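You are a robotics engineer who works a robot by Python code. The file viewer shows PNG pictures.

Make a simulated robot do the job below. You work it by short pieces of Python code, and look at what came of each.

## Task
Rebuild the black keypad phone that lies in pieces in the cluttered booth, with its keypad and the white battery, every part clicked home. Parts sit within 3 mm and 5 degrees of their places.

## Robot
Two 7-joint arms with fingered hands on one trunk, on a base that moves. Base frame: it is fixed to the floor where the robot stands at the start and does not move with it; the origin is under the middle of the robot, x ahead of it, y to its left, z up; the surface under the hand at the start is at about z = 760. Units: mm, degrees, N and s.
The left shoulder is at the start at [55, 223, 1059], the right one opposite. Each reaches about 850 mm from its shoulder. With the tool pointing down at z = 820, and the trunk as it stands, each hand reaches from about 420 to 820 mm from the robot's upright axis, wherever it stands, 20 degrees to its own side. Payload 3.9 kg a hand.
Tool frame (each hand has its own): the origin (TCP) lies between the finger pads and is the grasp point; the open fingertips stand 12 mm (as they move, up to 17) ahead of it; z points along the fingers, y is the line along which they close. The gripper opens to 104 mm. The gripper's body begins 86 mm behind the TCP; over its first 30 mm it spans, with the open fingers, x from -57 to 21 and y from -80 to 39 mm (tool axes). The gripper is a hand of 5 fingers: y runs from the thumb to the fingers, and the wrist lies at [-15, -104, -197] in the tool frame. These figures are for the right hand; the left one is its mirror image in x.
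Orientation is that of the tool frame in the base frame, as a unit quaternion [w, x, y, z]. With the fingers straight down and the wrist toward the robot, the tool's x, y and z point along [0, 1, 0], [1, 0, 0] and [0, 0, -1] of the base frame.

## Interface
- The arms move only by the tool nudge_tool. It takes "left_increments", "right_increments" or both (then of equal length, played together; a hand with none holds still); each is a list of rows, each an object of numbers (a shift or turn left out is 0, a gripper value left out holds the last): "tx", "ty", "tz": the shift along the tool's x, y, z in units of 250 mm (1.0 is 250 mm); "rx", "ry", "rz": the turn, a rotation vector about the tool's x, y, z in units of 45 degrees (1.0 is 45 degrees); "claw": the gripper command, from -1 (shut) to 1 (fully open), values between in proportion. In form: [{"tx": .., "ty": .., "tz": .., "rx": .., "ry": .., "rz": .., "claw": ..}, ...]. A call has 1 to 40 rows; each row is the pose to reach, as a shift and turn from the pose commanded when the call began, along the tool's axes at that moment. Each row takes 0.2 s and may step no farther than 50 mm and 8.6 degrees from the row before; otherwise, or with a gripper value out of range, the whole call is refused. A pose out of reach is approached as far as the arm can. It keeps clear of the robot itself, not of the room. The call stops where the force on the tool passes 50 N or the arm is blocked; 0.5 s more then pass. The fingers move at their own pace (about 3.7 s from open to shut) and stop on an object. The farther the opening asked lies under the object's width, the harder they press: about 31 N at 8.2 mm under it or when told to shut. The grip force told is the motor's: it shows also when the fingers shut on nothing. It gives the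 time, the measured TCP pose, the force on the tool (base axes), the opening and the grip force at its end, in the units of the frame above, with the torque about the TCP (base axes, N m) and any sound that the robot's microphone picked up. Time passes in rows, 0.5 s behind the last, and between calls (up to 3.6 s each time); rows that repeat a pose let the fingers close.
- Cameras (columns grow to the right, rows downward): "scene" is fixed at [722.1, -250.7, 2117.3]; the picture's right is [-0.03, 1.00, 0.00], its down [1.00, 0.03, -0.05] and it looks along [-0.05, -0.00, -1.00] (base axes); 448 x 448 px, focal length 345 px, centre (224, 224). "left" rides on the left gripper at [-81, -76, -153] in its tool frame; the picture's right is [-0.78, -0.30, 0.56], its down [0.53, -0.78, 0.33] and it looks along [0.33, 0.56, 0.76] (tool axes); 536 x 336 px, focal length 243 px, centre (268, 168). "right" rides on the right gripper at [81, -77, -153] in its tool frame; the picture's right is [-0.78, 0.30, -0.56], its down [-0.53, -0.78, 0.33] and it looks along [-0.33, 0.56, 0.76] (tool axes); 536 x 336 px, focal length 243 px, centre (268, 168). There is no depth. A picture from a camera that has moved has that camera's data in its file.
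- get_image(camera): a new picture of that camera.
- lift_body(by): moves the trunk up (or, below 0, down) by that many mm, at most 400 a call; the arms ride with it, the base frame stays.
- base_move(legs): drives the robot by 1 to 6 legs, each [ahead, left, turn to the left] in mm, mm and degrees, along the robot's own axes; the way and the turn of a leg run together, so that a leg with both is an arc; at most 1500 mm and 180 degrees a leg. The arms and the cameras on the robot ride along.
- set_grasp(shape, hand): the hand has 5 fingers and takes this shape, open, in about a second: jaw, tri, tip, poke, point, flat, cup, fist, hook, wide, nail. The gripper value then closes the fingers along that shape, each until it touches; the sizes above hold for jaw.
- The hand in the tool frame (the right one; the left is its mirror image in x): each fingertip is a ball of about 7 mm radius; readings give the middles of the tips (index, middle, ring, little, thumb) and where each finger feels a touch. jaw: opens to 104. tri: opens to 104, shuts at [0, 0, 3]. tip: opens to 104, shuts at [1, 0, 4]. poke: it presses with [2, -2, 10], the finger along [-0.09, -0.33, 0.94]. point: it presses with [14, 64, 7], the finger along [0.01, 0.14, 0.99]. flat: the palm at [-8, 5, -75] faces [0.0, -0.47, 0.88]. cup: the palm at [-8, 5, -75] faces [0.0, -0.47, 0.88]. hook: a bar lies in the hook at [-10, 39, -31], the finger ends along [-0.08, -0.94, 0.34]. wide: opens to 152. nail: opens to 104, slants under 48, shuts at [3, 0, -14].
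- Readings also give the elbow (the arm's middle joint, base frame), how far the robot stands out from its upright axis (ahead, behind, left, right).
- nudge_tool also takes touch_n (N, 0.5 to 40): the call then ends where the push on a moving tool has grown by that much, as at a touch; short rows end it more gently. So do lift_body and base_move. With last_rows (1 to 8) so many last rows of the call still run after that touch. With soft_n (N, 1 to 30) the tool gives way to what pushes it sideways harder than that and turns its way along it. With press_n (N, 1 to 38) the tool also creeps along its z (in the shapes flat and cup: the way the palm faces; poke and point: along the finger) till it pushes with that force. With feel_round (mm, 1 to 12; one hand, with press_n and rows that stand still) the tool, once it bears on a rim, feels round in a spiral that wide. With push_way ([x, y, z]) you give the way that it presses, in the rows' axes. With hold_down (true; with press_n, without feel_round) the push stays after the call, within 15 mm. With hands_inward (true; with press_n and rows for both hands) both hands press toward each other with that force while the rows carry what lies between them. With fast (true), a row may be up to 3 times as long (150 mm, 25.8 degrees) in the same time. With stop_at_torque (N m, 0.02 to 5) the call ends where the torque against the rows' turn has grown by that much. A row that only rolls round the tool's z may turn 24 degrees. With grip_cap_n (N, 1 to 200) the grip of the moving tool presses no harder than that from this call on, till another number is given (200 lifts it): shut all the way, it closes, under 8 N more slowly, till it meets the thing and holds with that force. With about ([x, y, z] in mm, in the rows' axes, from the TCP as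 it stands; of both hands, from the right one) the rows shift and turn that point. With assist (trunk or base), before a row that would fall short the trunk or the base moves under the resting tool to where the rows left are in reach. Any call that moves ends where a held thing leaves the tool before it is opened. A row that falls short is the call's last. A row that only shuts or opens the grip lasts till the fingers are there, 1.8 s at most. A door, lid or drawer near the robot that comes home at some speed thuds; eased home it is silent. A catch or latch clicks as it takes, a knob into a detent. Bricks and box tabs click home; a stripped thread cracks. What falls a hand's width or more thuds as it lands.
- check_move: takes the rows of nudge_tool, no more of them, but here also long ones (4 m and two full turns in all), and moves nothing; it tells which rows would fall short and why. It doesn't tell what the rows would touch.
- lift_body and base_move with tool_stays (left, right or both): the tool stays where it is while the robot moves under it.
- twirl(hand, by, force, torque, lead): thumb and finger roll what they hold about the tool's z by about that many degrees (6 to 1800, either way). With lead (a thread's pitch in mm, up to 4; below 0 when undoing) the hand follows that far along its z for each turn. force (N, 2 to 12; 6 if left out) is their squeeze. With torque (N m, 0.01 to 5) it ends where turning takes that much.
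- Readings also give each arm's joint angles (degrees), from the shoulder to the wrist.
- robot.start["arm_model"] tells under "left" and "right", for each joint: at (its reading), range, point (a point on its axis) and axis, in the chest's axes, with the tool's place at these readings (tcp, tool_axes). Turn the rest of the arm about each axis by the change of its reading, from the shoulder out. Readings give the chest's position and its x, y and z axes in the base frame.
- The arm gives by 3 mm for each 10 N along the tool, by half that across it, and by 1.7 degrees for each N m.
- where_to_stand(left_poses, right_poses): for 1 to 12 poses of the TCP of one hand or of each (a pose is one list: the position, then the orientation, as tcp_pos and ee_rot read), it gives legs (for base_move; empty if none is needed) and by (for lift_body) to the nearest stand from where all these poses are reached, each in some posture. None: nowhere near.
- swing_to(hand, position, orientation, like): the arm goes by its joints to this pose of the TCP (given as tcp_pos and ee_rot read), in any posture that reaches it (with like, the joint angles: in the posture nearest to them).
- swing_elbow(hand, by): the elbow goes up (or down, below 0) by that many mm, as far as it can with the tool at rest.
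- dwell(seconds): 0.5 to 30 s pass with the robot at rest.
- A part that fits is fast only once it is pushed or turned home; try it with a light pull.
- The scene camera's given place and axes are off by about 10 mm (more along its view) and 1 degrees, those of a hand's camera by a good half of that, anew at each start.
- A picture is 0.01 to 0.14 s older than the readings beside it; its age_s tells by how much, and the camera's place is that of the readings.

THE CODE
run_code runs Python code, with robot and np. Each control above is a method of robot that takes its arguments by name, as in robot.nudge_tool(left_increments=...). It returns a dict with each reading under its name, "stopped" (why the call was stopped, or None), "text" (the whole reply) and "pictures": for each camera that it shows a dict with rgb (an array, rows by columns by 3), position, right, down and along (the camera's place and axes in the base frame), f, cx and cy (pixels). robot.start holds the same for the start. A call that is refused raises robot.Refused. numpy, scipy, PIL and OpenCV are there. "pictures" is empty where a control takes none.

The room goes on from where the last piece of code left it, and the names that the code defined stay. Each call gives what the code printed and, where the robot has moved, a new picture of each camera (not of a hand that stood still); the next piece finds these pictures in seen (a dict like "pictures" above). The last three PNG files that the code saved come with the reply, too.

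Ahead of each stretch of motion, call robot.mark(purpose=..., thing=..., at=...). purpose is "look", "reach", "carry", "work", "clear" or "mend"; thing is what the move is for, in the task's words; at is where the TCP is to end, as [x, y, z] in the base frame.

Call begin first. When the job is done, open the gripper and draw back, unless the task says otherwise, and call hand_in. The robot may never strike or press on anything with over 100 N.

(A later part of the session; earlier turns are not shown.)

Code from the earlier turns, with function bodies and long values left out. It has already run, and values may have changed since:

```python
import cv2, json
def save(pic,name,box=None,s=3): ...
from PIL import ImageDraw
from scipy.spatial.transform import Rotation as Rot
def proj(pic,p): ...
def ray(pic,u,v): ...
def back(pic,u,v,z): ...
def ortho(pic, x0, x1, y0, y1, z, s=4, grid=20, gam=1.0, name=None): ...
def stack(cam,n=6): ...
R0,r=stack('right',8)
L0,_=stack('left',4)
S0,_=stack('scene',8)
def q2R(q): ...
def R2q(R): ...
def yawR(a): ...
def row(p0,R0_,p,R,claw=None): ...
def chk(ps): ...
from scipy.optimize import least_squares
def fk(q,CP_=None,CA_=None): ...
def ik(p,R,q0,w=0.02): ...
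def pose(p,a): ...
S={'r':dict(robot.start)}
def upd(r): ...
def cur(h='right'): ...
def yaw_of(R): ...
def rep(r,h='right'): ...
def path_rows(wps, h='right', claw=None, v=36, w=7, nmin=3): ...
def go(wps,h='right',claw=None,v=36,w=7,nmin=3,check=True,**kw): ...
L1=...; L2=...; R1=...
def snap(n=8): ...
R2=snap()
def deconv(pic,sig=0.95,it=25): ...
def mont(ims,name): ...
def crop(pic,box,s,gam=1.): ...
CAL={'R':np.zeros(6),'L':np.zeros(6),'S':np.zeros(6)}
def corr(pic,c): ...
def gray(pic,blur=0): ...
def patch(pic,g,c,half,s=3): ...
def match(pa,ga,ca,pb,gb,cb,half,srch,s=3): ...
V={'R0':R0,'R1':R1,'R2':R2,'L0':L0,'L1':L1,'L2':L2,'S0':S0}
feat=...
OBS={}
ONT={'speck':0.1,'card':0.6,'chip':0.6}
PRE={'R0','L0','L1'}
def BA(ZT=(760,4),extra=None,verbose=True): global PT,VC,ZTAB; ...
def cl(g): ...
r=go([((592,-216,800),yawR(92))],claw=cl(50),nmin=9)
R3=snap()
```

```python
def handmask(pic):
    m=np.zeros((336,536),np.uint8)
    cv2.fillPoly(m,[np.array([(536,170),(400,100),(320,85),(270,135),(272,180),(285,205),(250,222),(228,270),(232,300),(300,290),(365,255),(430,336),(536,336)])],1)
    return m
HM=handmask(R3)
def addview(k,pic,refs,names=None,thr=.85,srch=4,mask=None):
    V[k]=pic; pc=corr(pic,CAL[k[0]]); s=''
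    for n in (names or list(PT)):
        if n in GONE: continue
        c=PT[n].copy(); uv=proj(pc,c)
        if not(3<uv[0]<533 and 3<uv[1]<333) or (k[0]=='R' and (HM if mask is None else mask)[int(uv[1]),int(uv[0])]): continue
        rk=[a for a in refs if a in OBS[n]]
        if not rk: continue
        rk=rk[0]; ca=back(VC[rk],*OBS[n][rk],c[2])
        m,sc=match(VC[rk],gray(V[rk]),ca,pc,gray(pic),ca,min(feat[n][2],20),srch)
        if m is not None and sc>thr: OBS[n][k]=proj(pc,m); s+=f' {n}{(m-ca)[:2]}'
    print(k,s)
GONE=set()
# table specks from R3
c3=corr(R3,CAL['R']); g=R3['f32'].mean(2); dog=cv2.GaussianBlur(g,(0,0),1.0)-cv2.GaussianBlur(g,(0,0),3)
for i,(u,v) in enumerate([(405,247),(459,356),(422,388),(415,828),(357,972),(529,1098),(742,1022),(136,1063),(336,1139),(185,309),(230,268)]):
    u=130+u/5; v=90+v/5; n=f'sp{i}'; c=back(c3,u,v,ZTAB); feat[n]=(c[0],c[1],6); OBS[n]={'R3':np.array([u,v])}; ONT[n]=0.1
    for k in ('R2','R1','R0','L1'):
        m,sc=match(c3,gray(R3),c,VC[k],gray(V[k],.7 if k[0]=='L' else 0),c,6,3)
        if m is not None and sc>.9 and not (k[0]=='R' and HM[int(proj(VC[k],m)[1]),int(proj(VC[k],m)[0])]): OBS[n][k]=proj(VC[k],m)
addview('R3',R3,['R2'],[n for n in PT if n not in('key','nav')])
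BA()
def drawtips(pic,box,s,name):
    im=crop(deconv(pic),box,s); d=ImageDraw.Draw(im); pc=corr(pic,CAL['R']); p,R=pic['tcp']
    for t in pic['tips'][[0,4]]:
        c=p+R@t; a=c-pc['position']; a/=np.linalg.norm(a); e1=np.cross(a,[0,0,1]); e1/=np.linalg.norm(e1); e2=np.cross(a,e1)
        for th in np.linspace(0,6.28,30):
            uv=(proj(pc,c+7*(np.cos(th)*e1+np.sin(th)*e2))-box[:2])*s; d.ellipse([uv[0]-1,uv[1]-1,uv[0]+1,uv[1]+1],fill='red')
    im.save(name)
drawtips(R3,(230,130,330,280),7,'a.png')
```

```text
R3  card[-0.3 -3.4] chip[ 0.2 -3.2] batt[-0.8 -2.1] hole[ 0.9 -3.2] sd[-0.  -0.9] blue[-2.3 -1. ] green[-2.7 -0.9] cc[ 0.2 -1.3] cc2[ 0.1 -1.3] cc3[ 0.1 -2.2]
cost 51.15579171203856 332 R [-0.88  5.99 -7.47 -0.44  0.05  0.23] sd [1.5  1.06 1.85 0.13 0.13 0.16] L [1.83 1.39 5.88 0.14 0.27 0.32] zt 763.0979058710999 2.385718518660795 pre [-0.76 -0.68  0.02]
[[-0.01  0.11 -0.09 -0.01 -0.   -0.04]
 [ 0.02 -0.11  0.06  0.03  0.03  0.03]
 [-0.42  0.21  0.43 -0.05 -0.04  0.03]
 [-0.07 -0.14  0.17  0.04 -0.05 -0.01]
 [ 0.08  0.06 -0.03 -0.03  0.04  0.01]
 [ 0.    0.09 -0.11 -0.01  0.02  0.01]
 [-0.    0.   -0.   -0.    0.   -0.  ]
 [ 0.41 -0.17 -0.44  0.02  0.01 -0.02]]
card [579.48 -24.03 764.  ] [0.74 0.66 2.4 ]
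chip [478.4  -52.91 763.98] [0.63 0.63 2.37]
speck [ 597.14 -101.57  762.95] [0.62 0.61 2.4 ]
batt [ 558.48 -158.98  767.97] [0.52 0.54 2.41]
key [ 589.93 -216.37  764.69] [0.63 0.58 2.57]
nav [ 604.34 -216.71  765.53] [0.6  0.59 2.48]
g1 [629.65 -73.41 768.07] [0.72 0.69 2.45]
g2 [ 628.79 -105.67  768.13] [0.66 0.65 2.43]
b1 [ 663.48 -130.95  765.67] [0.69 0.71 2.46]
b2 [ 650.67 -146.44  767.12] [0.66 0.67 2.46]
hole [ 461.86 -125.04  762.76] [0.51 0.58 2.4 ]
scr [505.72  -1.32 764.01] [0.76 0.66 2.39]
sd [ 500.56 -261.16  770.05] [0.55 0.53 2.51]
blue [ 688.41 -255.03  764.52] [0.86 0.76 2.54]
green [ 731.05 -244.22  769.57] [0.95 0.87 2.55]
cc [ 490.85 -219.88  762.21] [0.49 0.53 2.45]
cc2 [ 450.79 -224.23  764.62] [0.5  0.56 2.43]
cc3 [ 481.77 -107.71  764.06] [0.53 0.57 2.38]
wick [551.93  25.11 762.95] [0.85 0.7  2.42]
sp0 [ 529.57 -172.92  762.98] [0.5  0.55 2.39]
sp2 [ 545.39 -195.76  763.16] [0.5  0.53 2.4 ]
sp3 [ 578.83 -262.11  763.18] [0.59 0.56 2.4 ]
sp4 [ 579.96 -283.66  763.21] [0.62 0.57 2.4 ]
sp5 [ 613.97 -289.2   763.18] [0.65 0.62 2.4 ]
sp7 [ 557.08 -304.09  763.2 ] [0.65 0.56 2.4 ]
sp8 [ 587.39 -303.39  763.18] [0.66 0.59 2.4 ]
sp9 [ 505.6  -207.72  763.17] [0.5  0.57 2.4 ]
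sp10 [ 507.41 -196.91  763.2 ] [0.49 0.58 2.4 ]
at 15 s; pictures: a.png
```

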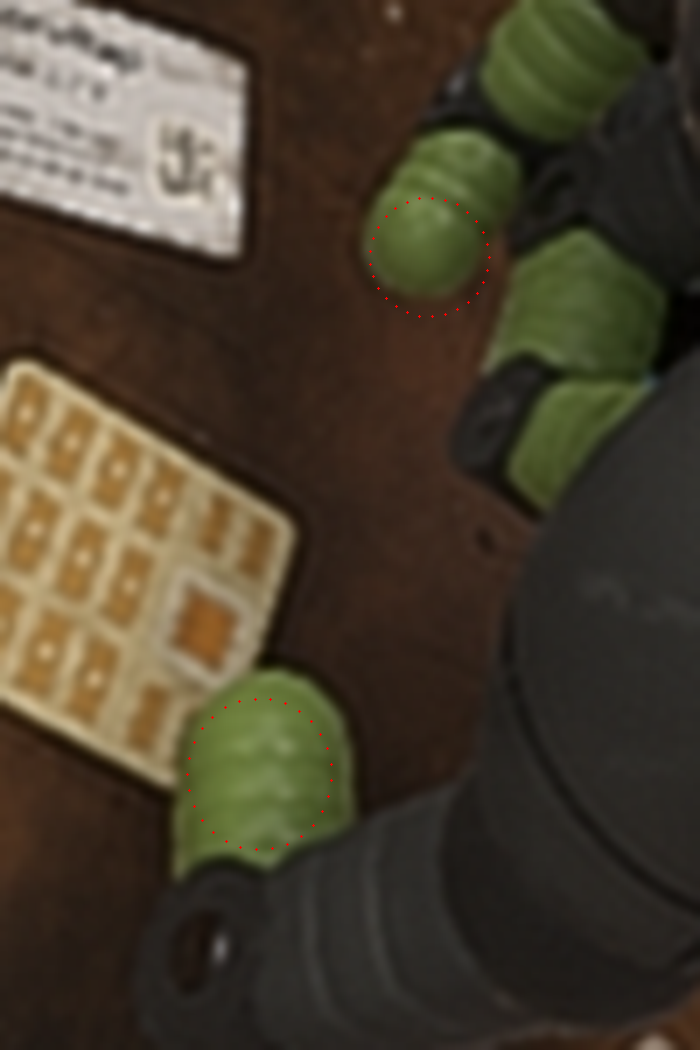

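```python
r=go([((590.0,-216.0,775),yawR(92)),((590.0,-216.0,751),yawR(92))],v=5,touch_n=2.0); print(r['text'])
R4=snap(); drawtips(R4,(200,120,350,290),7,'a.png')
```

```text
t 18.2 stop stopped in row 15 (right hand): the force on the tool changed by as much as was asked; the commanded pose now lies on the row's line, as far along as the tool got | p [ 590.3 -215.6  755.4] yaw 91.8 z [0. 0.] F [0.7, 0.6, 0.2] gap 50.1 grip 0.1
    right_touch [[3.7, 30.1, -4.5], None, None, None, None]
    right joints allow a turn about the tool's z of [70.0, -300.0]
    stopped in row 15 (right hand) the force on the tool changed by as much as was asked; the commanded pose now lies on the row's line, as far along as the tool got
clock: 18.2
left_tcp_pos: [449.7, 205.5, 1060.4]
left_ee_rot: [0.001, 0.754, 0.657, 0.003]
left_ft_force: [-0.3, 0.5, 0.3]
left_moment: [0.02, 0.01, -0.02]
left_finger_gap: 103.7
left_grip_force: 0.1
left_shape: jaw
left_fingertips: [[-5.8, 58.1, 2.9], [11.6, 59.0, 4.1], [28.0, 60.2, 0.2], [42.4, 57.4, -18.7], [0.3, -58.7, 2.1]]
left_joint angles: [109.3, 58.1, -52.0, 132.7, 91.4, -105.8, 64.0]
left_elbow: [317.7, 492.9, 1104.4]
right_tcp_pos: [590.3, -215.6, 755.4]
right_ee_rot: [0.0, -0.016, 1.0, 0.0]
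right_ft_force: [0.7, 0.6, 0.2]
right_moment: [0.0, 0.04, 0.0]
right_finger_gap: 50.1
right_grip_force: 0.1
right_shape: nail
right_fingertips: [[-0.1, 32.1, -12.4], [-8.2, -4.2, -46.6], [-25.0, -6.9, -55.2], [-36.4, -8.0, -60.8], [1.2, -32.8, -12.6]]
right_touch: [[3.7, 30.1, -4.5], -, -, -, -]
right_joint angles: [54.9, 40.4, -37.5, 84.4, -91.1, 88.3, 116.3]
right_elbow: [329.3, -424.7, 893.2]
right joints allow a turn about the tool's z of: [70.0, -300.0]
trunk travel left (down, up): [-183.0, 209.0]
robot x, y, heading: [83.8, -0.2, 0.3]
stands out: [579.0, 421.0, 566.0, 505.0]
chest position: [96.2, -0.5, 1065.8]
chest axes: [[0.9876, 0.0, -0.1568], [0.0, 1.0, -0.0001], [0.1568, 0.0001, 0.9876]]
stopped in row 15 (right hand): the force on the tool changed by as much as was asked; the commanded pose now lies on the row's line, as far along as the tool got
at 18 s; pictures: scene, right, a.png
```

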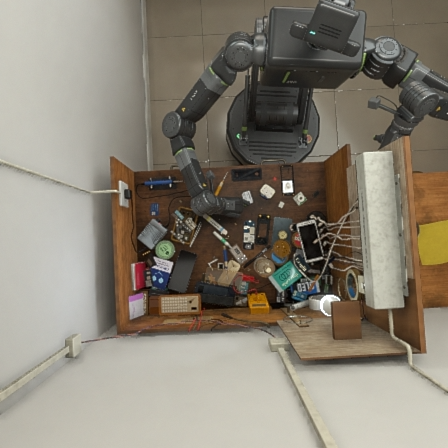

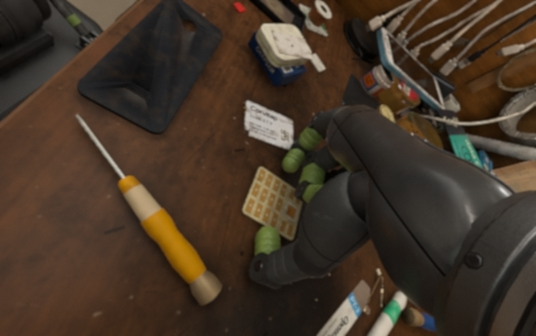

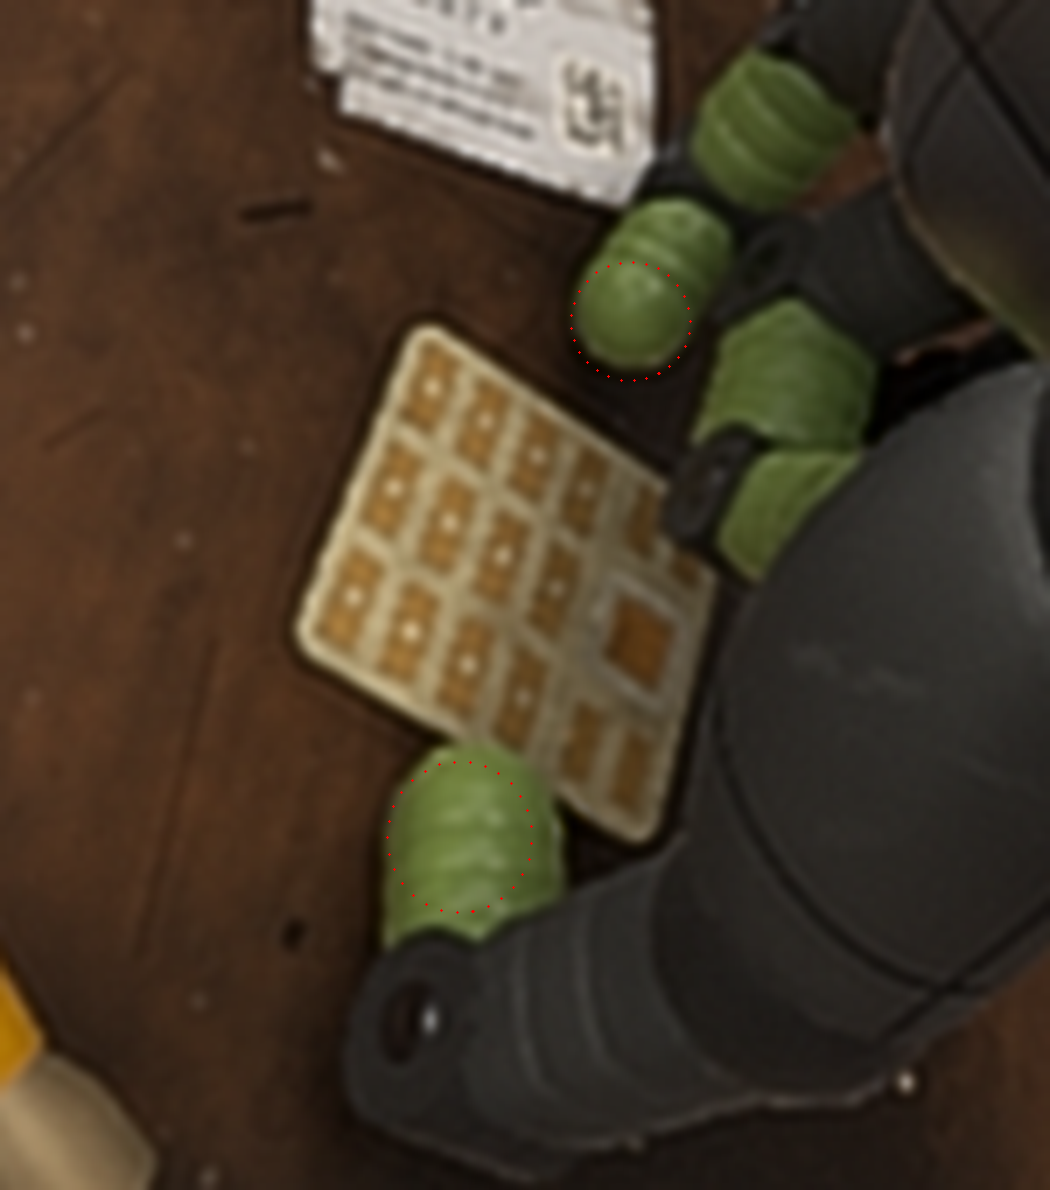

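```python
addview('R4',R4,['R3','R2'],[n for n in PT if n not in('key','nav')])
BA((760,.3),verbose=False)
def rep(r,h='right'):
    p,R=cur(h)
    print('t',r['clock'],'| p',p,'yaw %.1f'%yaw_of(R),'z',np.round(R[:2,2]*57.3,1),'F',r[h+'_ft_force'],'gap',r[h+'_finger_gap'],'grip',r[h+'_grip_force'],'tips',r[h+'_fingertips'][0],r[h+'_fingertips'][4])
    for l in r['text'].split('\n'):
        if l.split(':')[0] not in robot.start and 'joints allow' not in l: print('   ',l)
def still(n=3,claw=None,**kw):
    r=upd(robot.nudge_tool(right_increments=[({} if claw is None else {'claw':claw})|{'tz':0.} for i in range(n)],**kw)); rep(r); return r
r=still(3,press_n=3)
r=still(4,claw=-1,press_n=3,grip_cap_n=5)
R5=snap(); drawtips(R5,(200,120,350,290),7,'a.png')
```

```text
R4  batt[ 1.  -1.3] hole[ 2.2 -1.6] sd[ 1.2 -0.3] blue[-0.3 -0.7] green[-0.6 -0.9] cc[ 1.6 -0.6] cc2[ 1.6 -0.7] cc3[ 1.5 -1.3] wick[ 1.5 -3. ] sp0[ 1.3 -1.1] sp2[ 1.1 -1.1] sp5[ 0.6 -0.4] sp7[ 0.9 -0.2] sp9[ 1.2 -0.8] sp10[ 1.3 -1. ]
cost 70.81954731047091 368 R [-2.7   6.42 -6.16 -0.47  0.12  0.18] sd [0.81 0.65 0.59 0.13 0.12 0.15] L [2.84 2.38 7.16 0.13 0.23 0.34] zt 760.0397733578264 0.2984492476201424 pre [-0.76 -0.58  0.01]
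t 19.1 | p [ 590.3 -215.6  755.1] yaw 91.7 z [0. 0.] F [0.9, 0.2, 3.0] gap 49.7 grip 0.0 tips [1.5, 31.6, -13.1] [1.2, -32.8, -12.6]
    left_mean force: [-0.03, -0.19, -0.08]
    right_mean force: [0.38, 0.04, 1.83]
    right_touch: [[3.7, 29.8, -4.3], -, -, -, [-3.1, -27.7, -4.6]]
t 21.2 | p [ 591.6 -215.2  753.9] yaw 91.7 z [-0.1 -0.1] F [0.6, -1.0, 3.1] gap 34.7 grip 4.9 tips [2.1, 23.9, -13.6] [2.5, -27.5, -13.9]
    left_mean force: [-0.02, -0.07, -0.16]
    right_mean force: [0.56, -1.13, 3.35]
    right_touch: [[-0.7, 19.1, -9.0], -, -, -, [-0.9, -21.6, -6.9]]
at 21 s; pictures: scene, right, a.png
```

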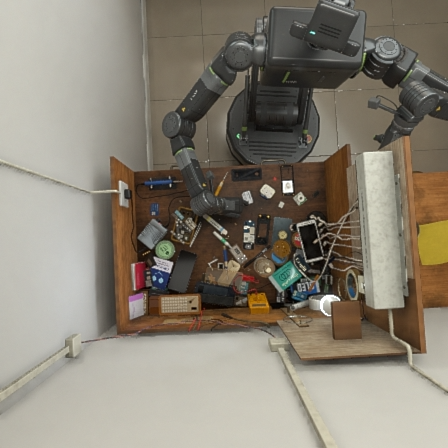

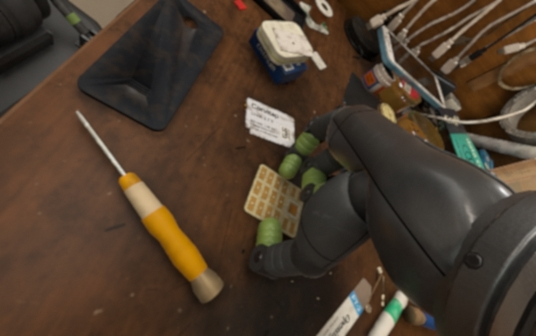

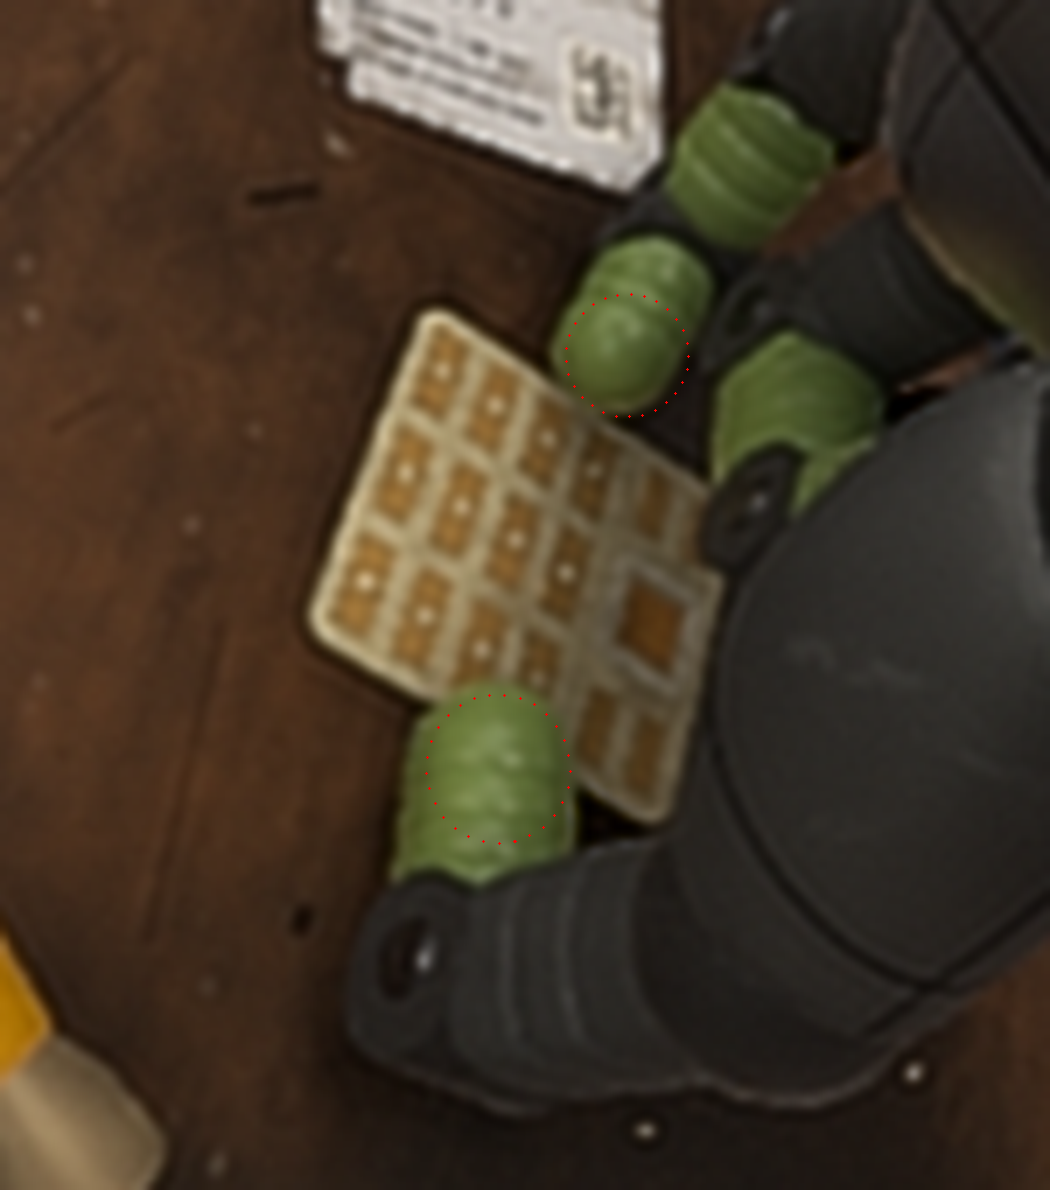

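```python
def cpic(k,dec=True):
    q=dict(VC[k]); 
    if dec and k[0]=='R': q['rgb']=deconv(V[k])['rgb']
    return q
mont([ortho(cpic(k),410,560,-50,40,761,6,grid=10,gam=.6) for k in ('R2','L1','L2')],'a.png')
mont([ortho(cpic(k),555,625,-250,-180,762.5,9,grid=10,gam=.8) for k in ('R3','R4')],'b.png')
```

```text
at 21 s; pictures: a.png, b.png
```

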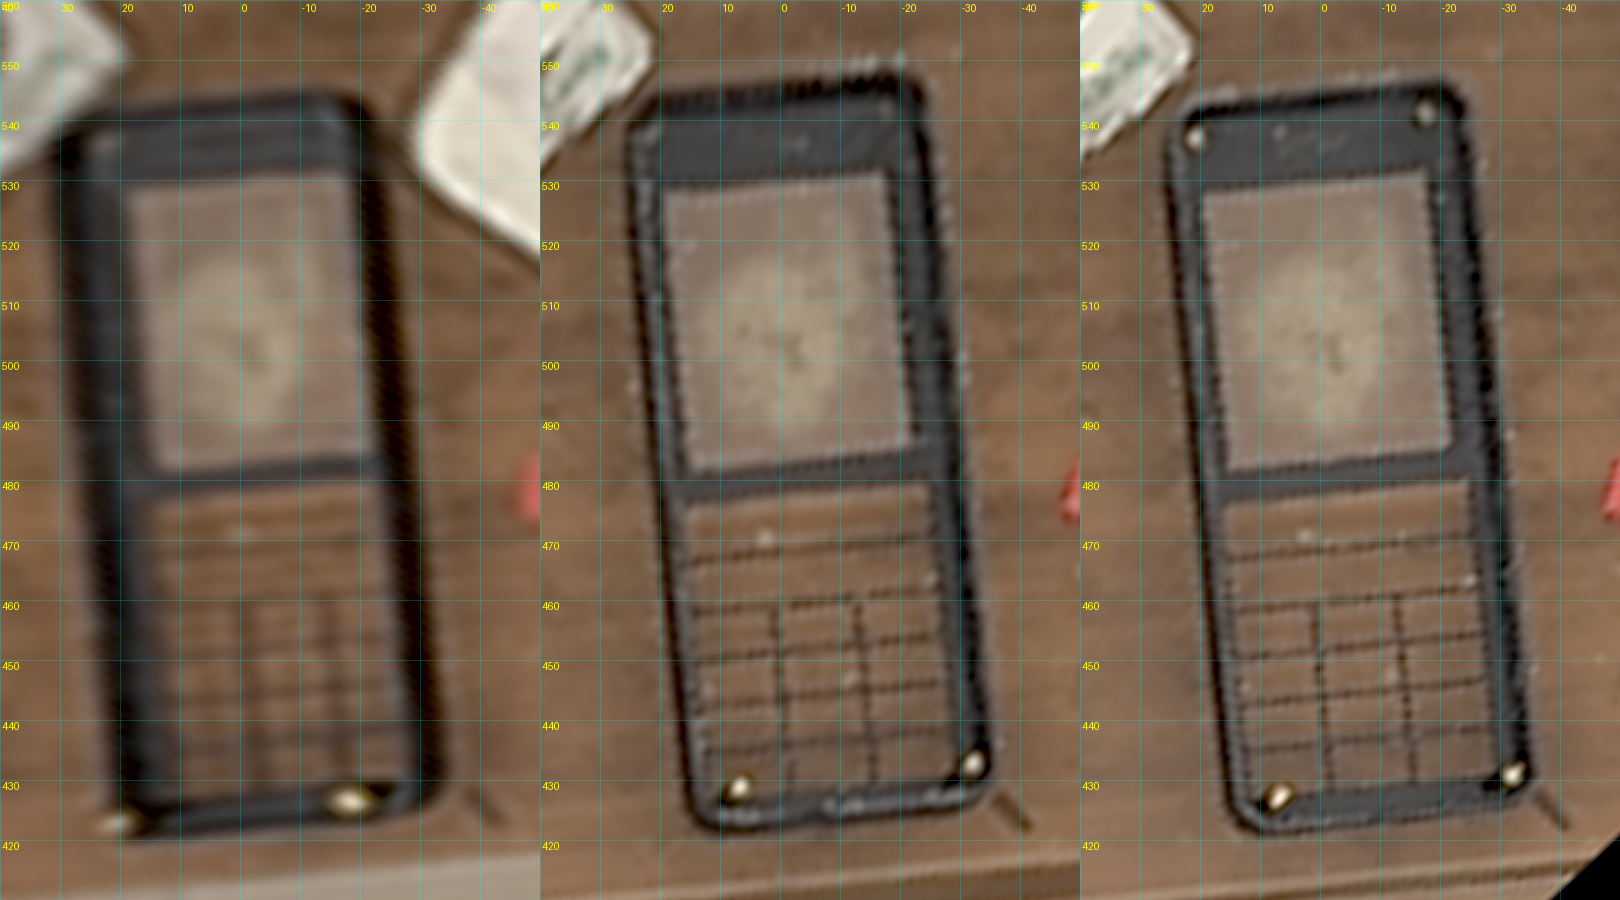

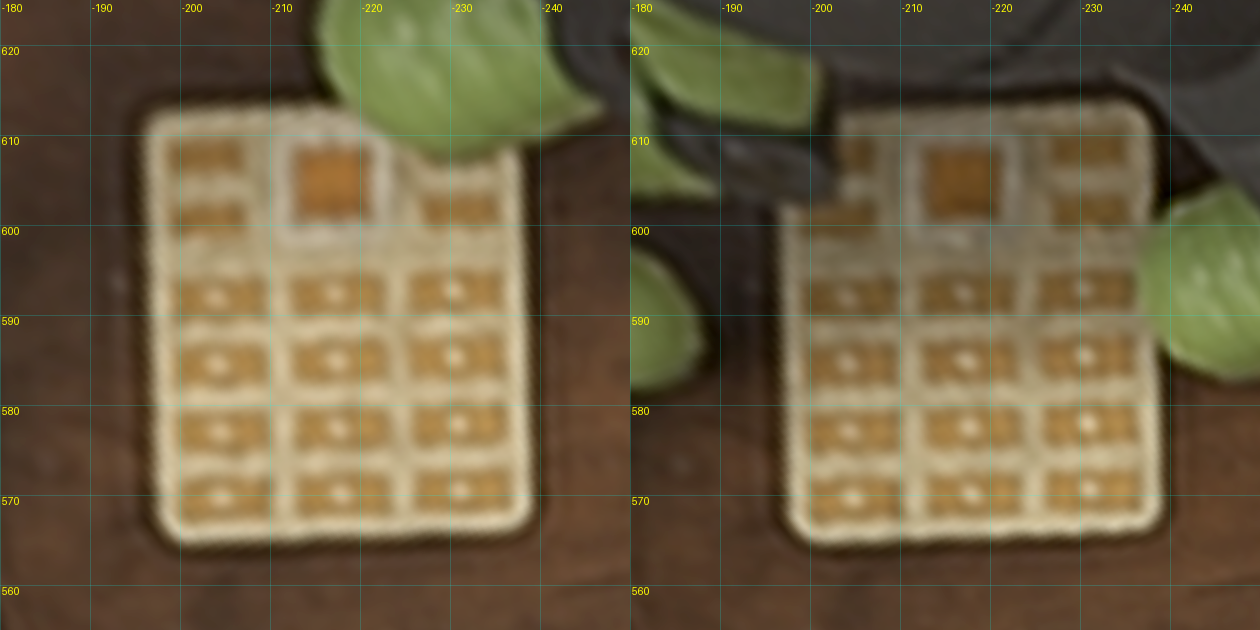

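```python
robot.mark(purpose='carry',thing='keypad',at=[454.8,-5.2,760])
def lift_go(wps,up=(6,14,24),claw=None,v=28,w=6,**kw):
    p0,R0_=cur()
    rows=[row(p0,R0_,p0+[0,0,u],R0_,claw) for u in up]
    keep=dict(S['r']); S['r']['right_tcp_pos']=list(p0+[0,0,up[-1]])
    more=path_rows(wps,'right',claw,v,w); S['r'].update(keep)
    o=R0_.T@np.array([0,0,up[-1]])/250
    for m in more: m['tx']+=o[0]; m['ty']+=o[1]; m['tz']+=o[2]
    rows+=more
    t=robot.check_move(right_increments=rows)['text']
    if not t.startswith('every row'): print('NOT MOVED',t); return None
    r=upd(robot.nudge_tool(right_increments=rows,**kw)); rep(r); return r
r=lift_go([((570,-195,808),yawR(92)),((475,-50,810),yawR(95)),((454.8,-5.2,775),yawR(95.3))])
R6=snap(); drawtips(R6,(170,90,380,300),6,'a.png')
L3,_=stack('left',4); crop(L3,(400,80,536,200),8,.7).save('b.png')
```

```text
t 25.3 | p [452.7  -4.3 774.6] yaw 95.5 z [-0.   0.1] F [-0.5, -0.1, -0.1] gap 34.1 grip 5.2 tips [1.8, 24.0, -12.9] [2.5, -27.5, -13.9]
    right_touch: [[-2.3, 19.7, -7.9], -, -, -, [-2.0, -21.2, -6.8]]
at 25 s; pictures: scene, right, a.png, b.png
```

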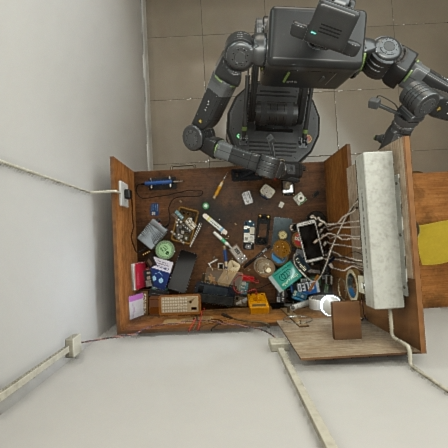

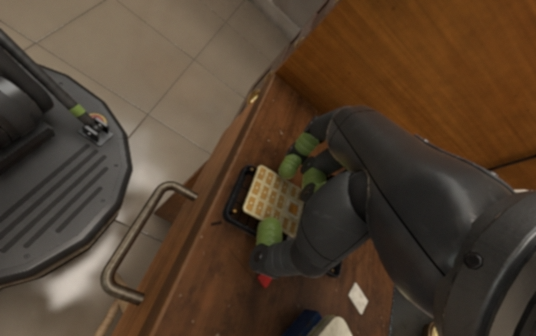

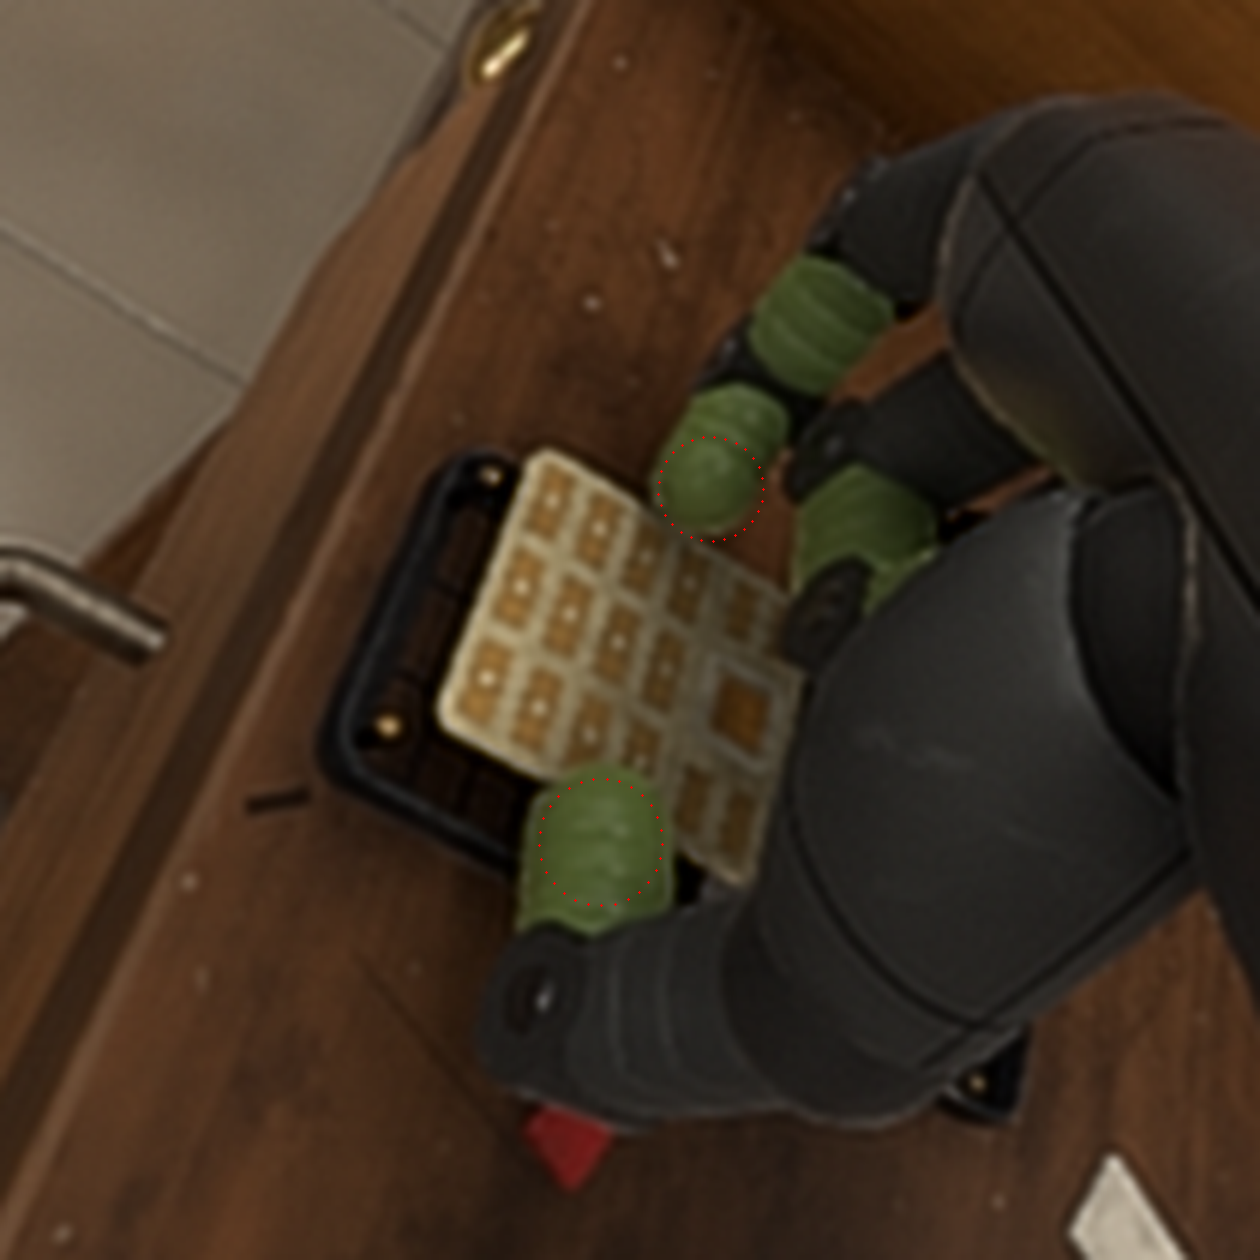

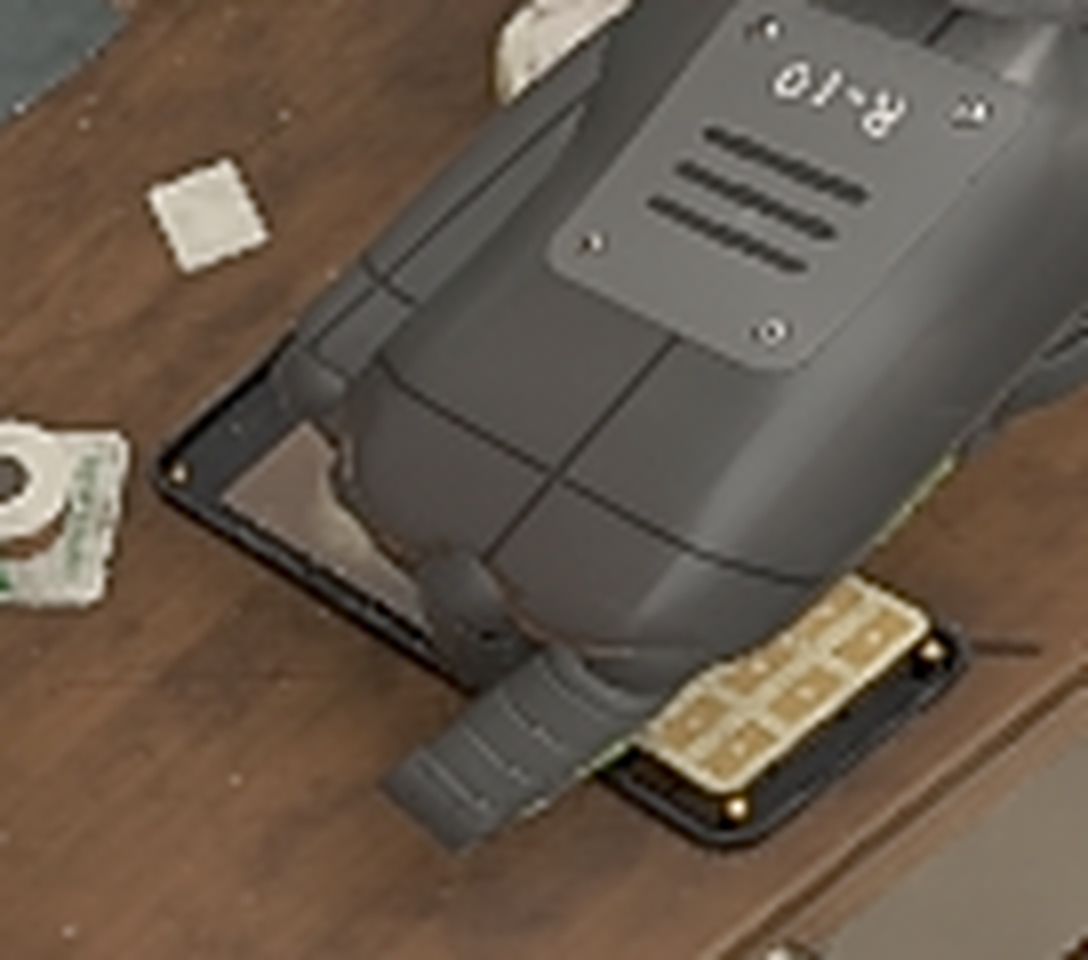

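```python
def blob(pic,u,v,sign=1,rad=3,ch=None,s1=.8,s2=3):
    g=pic['f32'].mean(2) if ch is None else pic['f32']@np.array(ch,np.float32)
    d=sign*(cv2.GaussianBlur(g,(0,0),s1)-cv2.GaussianBlur(g,(0,0),s2))
    c=np.array([u,v],float); Y,X=np.mgrid[:g.shape[0],:g.shape[1]]+.5
    for i in range(8):
        w=np.maximum(d,0)*np.exp(-((X-c[0])**2+(Y-c[1])**2)/(2*(rad/1.5)**2)); c=np.array([(w*X).sum(),(w*Y).sum()])/w.sum()
    return c
V['R6']=R6; V['L3']=L3
a6=lambda u,v:(170+u/6,90+v/6); a3=lambda u,v:(400+u/8,80+v/8)
def add(n,obs,half=5,ont=None,sign=1):
    OBS[n]={k:blob(V[k],*uv,sign=sign) for k,uv in obs.items()}; feat[n]=(0,0,half)
    if ont is not None: ONT[n]=ont
pj=lambda k,x,y,z=761: proj(VC[k],[x,y,z])
add('bossNL',{'R6':a6(490,475),'L3':a3(737,806),'L2':pj('L2',427.3,7),'L1':pj('L1',429,7),'R2':pj('R2',423,20)})
add('bossNR',{'R6':a6(389,726),'L3':a3(930,650),'L2':pj('L2',431,-32),'L1':pj('L1',433,-32),'R2':pj('R2',426.5,-18.5)})
add('bossFR',{'R6':a6(976,1082),'L2':pj('L2',541.3,-17.6),'L0':(336+659/4,706/4),'R0':(305/4.5,30+473/4.5)})
add('bossFL',{'L3':a3(180,470),'L2':pj('L2',537,20.7),'L0':(336+553/4,770/4),'R0':(178/4.5,30+417/4.5)})
c6=corr(R6,CAL['R'])
for i,(u,v) in enumerate([(278,801),(591,302),(667,255),(620,63),(188,881),(998,1200),(63,1233)]):
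    u,v=a6(u,v); n=f'sq{i}'; c=back(c6,u,v,760); feat[n]=(c[0],c[1],6); OBS[n]={'R6':np.array([u,v])}; ONT[n]=0.1
    for k in ('R2','R0','L1','L2','L3'):
        pk=VC['L2' if k=='L3' else k]
        m,sc=match(c6,gray(R6,1),c,pk,gray(V[k],.7 if k[0]=='L' else 0),c,6,4)
        if m is not None and sc>.88: OBS[n][k]=proj(pk,m); print(n,k,(m-c)[:2],round(sc,2),end=';')
print()
addview('R6',R6,['R2'],['card']); addview('L3',L3,['L2'],['card','wick','g1','b1'])
BA((760,.3),verbose=False)
for n in PT:
    if n.startswith('boss'): print(n,np.round(PT[n],2),{k:np.round(proj(VC[k],PT[n])-OBS[n][k],1) for k in OBS[n]})
mont([ortho(cpic(k),410,490,-45,35,783,9,grid=10,gam=.8) for k in ('R6','L3')],'a.png')
mont([ortho(cpic(k),410,490,-45,35,761,9,grid=10,gam=.5) for k in ('R6','L2')],'b.png')
mont([ortho(cpic(k),410,490,-45,35,767,9,grid=10,gam=.5) for k in ('R6','L2')],'c.png')
```

```text
sq0 R2 [-0.2 -1.3] 0.98;sq0 R0 [-0.2 -0.5] 0.98;sq0 L1 [-1.1 -0.9] 0.97;sq0 L2 [-1.3 -1.3] 0.96;sq1 R2 [-0.5 -1.4] 0.98;sq1 L1 [-0.6 -0.2] 0.96;sq1 L2 [-0.2 -0.4] 0.95;sq1 L3 [-0.7 -0.8] 0.96;sq2 R2 [-0.3 -1.6] 0.97;sq2 L1 [-0.6 -0.2] 0.89;sq3 R2 [ 0.1 -2. ] 0.97;sq3 L1 [-0.7 -0.1] 0.91;sq3 L2 [-0.1 -0.4] 0.89;sq4 R0 [ 0.3 -0.2] 0.97;sq4 L1 [-0.4 -0.4] 0.99;sq5 R0 [-1.  -0.6] 0.91;sq6 R2 [-0.1 -1. ] 0.93;sq6 R0 [ 0.  -0.4] 0.98;sq6 L1 [-0.4 -0.5] 0.99;
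R6  card[1.9 0.7]
L3  card[ 0.2 -0.1] wick[ 0.2 -0. ] g1[ 0.4 -0.3] b1[-0.   0.1]
cost 336.10115592493355 485 R [-1.94  7.22 -6.28 -0.38  0.06  0.34] sd [0.6  0.51 0.46 0.07 0.09 0.08] L [2.35 1.59 6.27 0.11 0.12 0.46] zt 760.0316909313283 0.2983787815584691 pre [-0.19 -0.6  -0.01]
bossNL [426.7  10.1 772.5] {'R6': array([ 1., -0.]), 'L3': array([1.1, 3.3]), 'L2': array([-0., -0.]), 'L1': array([-0.3, -0.1]), 'R2': array([-2.3,  0.5])}
bossNR [430.1 -27.8 771.6] {'R6': array([0.1, 0.2]), 'L3': array([2.9, 2.4]), 'L2': array([-0.1, -0.1]), 'L1': array([-0.1,  0.2]), 'R2': array([ 0.1, -0. ])}
bossFR [541.5 -17.1 761.3] {'R6': array([0.3, 3.7]), 'L2': array([0. , 5.8]), 'L0': array([-0.1,  0. ]), 'R0': array([-0.4,  5.9])}
bossFL [537.5  21.  763. ] {'L3': array([-0.3, -0.3]), 'L2': array([0.1, 0. ]), 'L0': array([-0.1, -0.1]), 'R0': array([-0.2,  7.1])}
at 25 s; pictures: a.png, b.png, c.png
```

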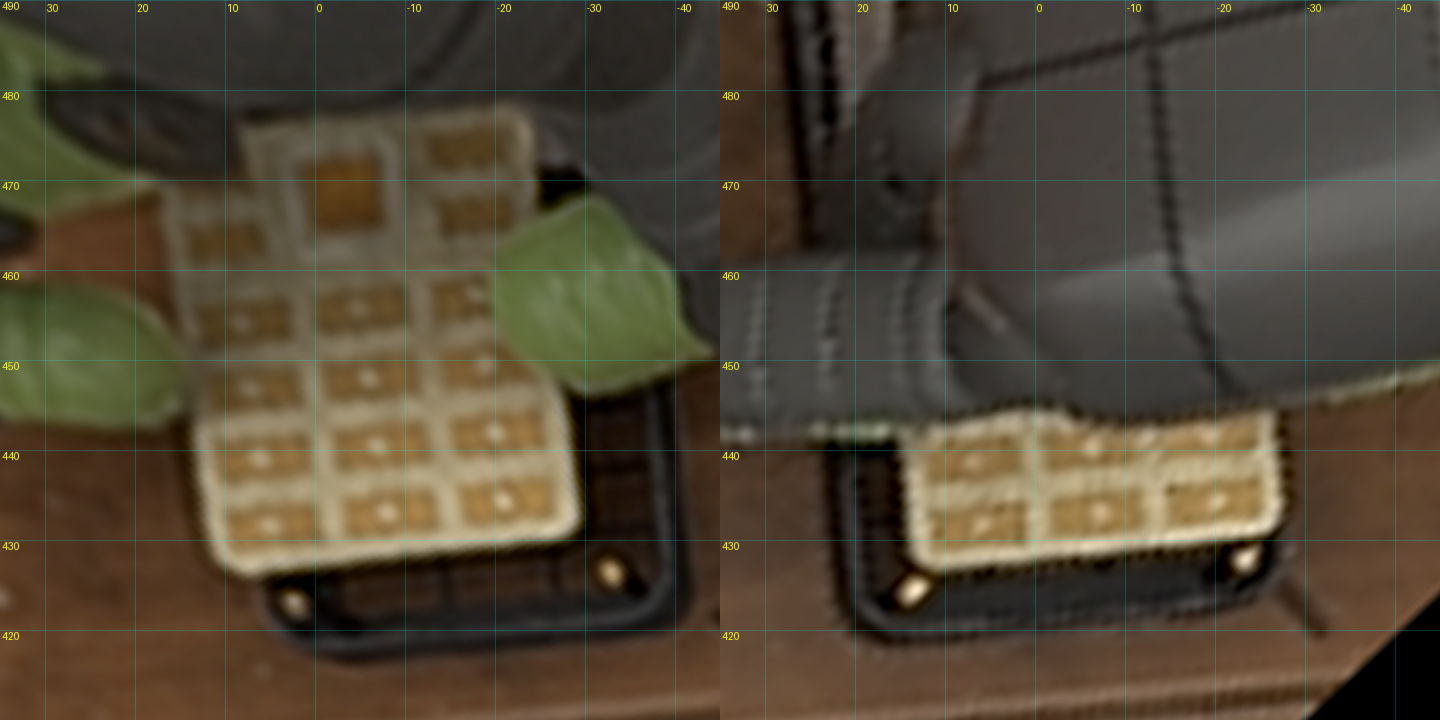

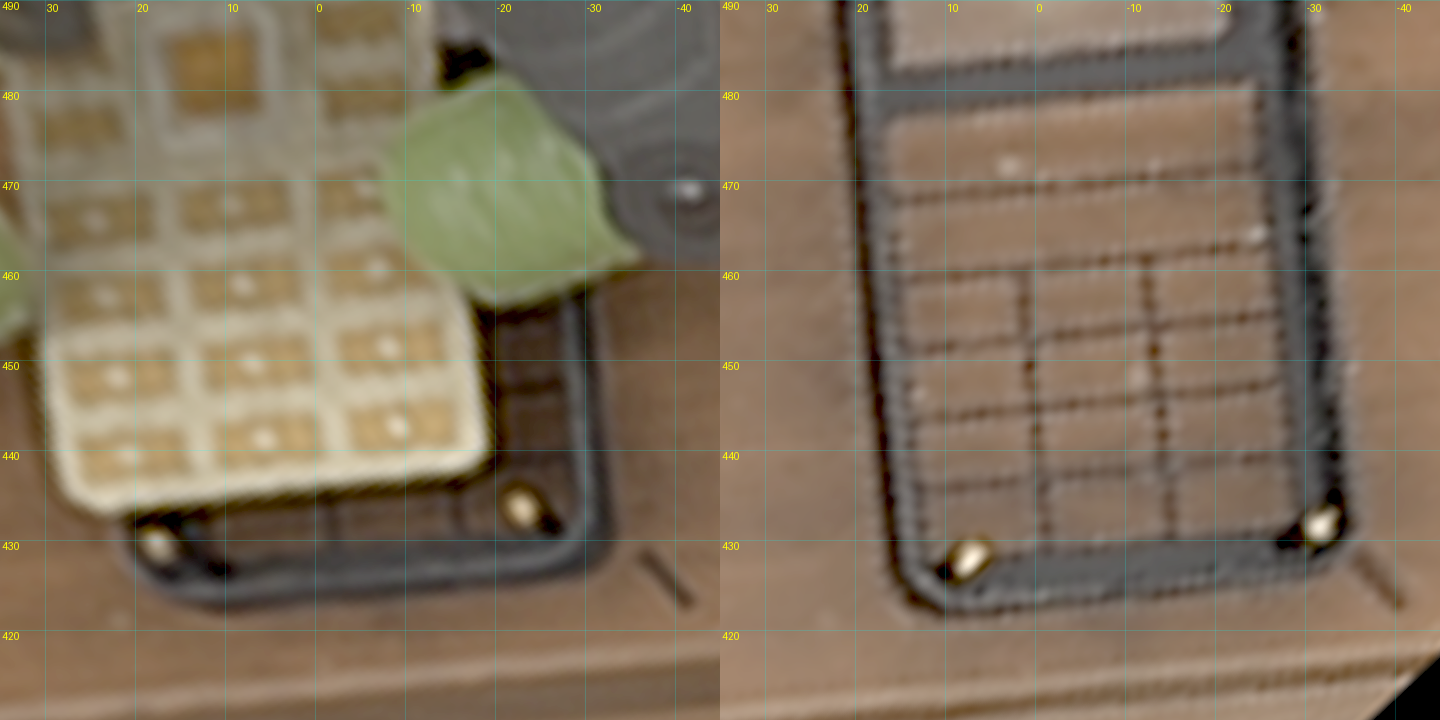

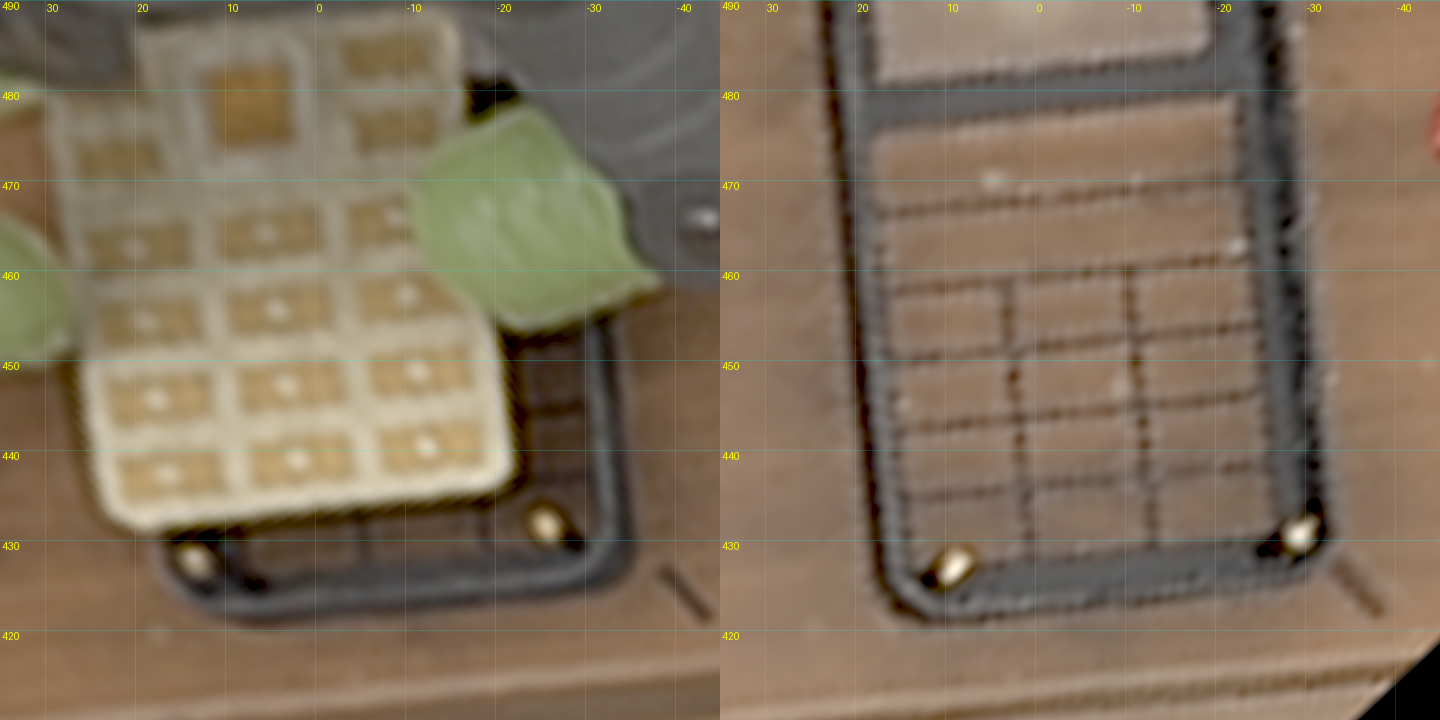

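```python
def blob(pic,u,v,sign=1,rad=1.5,s1=.7):
    g=sign*cv2.GaussianBlur(pic['f32'].mean(2),(0,0),s1)
    o=np.arange(-rad,rad+.01,.05); X,Y=np.meshgrid(u+o,v+o)
    from scipy.ndimage import map_coordinates
    m=map_coordinates(g,[Y-.5,X-.5],order=3); i=np.unravel_index(m.argmax(),m.shape)
    if min(i)==0 or max(i)==len(o)-1: return np.array([u,v],float)
    return np.array([X[i],Y[i]])
add('bossNL',{'R6':a6(490,475),'L3':a3(737,806),'L2':pj('L2',428,7),'L1':pj('L1',429.5,7)})
add('bossNR',{'R6':a6(389,726),'L3':a3(930,650),'L2':pj('L2',431.5,-31.5),'L1':pj('L1',433.5,-32),'R2':pj('R2',426.5,-18.5)})
add('bossFR',{'R6':a6(976,1082),'L2':pj('L2',541.8,-17.4),'L0':(336+659/4,706/4),'R0':(305/4.5,30+473/4.5)})
add('bossFL',{'L3':a3(180,470),'L2':pj('L2',537.5,20.7),'L0':(336+553/4,770/4),'R0':(178/4.5,30+417/4.5)})
BA((760,.3),verbose=False)
for n in PT:
    if n.startswith('boss'): print(n,np.round(PT[n],2),{k:np.round(proj(VC[k],PT[n])-OBS[n][k],1) for k in OBS[n]})
def T(x): return Rot.from_euler('xyz',x[3:6],degrees=True).as_matrix(),np.array(x[:3])
# keypad model from R4 (on table), R3
kp0=[(570+7.55*i+.4*j,-217.5+.25*i-13.3*j) for i in range(4) for j in(-1,0,1)]
def tri(obs):
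    A=np.zeros((3,3)); b=np.zeros(3)
    for pc,uv in obs:
        d=ray(pc,*uv); M=np.eye(3)-np.outer(d,d); A+=M; b+=M@pc['position']
    return np.linalg.solve(A,b)
km=np.array([back(VC['R4'],*blob(R4,*pj('R4',x,y,762.5)),762.5) for x,y in kp0]); print(km)
k6=[(431.6,5.2),(433,-7.7),(434.3,-20.8),(439.2,6.2),(440.5,-6.8),(442,-19.9),(446.8,7.2),(448,-5.8),(449.5,-19),(454.2,8.2),(455.7,-4.8)]
u6=np.array([blob(R6,*proj(corr(R6,np.array([-1.94,7.22,-6.28,-0.38,0.06,0.34])),[x,y,783])) for x,y in k6])
k3=[(431.7,6),(433,-7.2),(434.3,-20.3),(439,6.9)]
u3=np.array([blob(L3,*pj('L3',x,y,783),rad=1) for x,y in k3])
Rk=Rot.from_euler('z',1.8,degrees=True).as_matrix(); kc=km.mean(0)+Rk@[8.2,0,0]; KM=(km-kc)@Rk
def f(x):
    R,t=T(x); return np.r_[(proj(VC['R6'],KM[:11]@R.T+t)-u6).ravel(),(proj(VC['L3'],KM[:4]@R.T+t)-u3).ravel()]
s=least_squares(f,[453,-5,783,0,0,7]); print(kc,np.round(s.x,2),np.abs(s.fun).max()); KX=s.x
mont([ortho(cpic(k),410,490,-45,35,761,9,grid=10,gam=.5) for k in ('R6','L2')],'b.png')
```

```text
cost 91.7883793853473 483 R [-1.78  7.18 -6.07 -0.37  0.03  0.37] sd [0.59 0.5  0.46 0.07 0.08 0.08] L [2.55 1.78 6.77 0.12 0.12 0.42] zt 760.0345977892638 0.2983756070528347 pre [-0.43 -0.56 -0.01]
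bossNL [426.3  10.2 771.8] {'R6': array([0.1, 0.1]), 'L3': array([0.1, 0.1]), 'L2': array([0.1, 0. ]), 'L1': array([-0.,  0.])}
bossNR [429.9 -27.6 771.6] {'R6': array([ 0., -0.]), 'L3': array([0.1, 0. ]), 'L2': array([ 0. , -0.1]), 'L1': array([0. , 0.1]), 'R2': array([0.1, 0. ])}
bossFR [541.  -16.6 762.5] {'R6': array([-0.,  0.]), 'L2': array([0. , 0.2]), 'L0': array([ 0.1, -0. ]), 'R0': array([ 0. , -0.3])}
bossFL [537.2  21.2 762.6] {'L3': array([-0.1, -0. ]), 'L2': array([ 0.1, -0.1]), 'L0': array([-0.1,  0.1]), 'R0': array([-0.,  0.])}
[[ 570.4 -204.7  762.5]
 [ 570.9 -217.9  762.5]
 [ 571.4 -231.   762.5]
 [ 577.2 -203.9  762.5]
 [ 578.2 -217.7  762.5]
 [ 578.5 -230.9  762.5]
 [ 584.7 -203.7  762.5]
 [ 585.2 -217.6  762.5]
 [ 585.9 -230.6  762.5]
 [ 592.3 -203.4  762.5]
 [ 592.7 -216.7  762.5]
 [ 593.1 -230.   762.5]]
[ 589.9 -217.1  762.5] [452.2  -5.7 783.7  -2.3  -4.7   4.6] 0.5905283500357257
at 25 s; pictures: b.png
```

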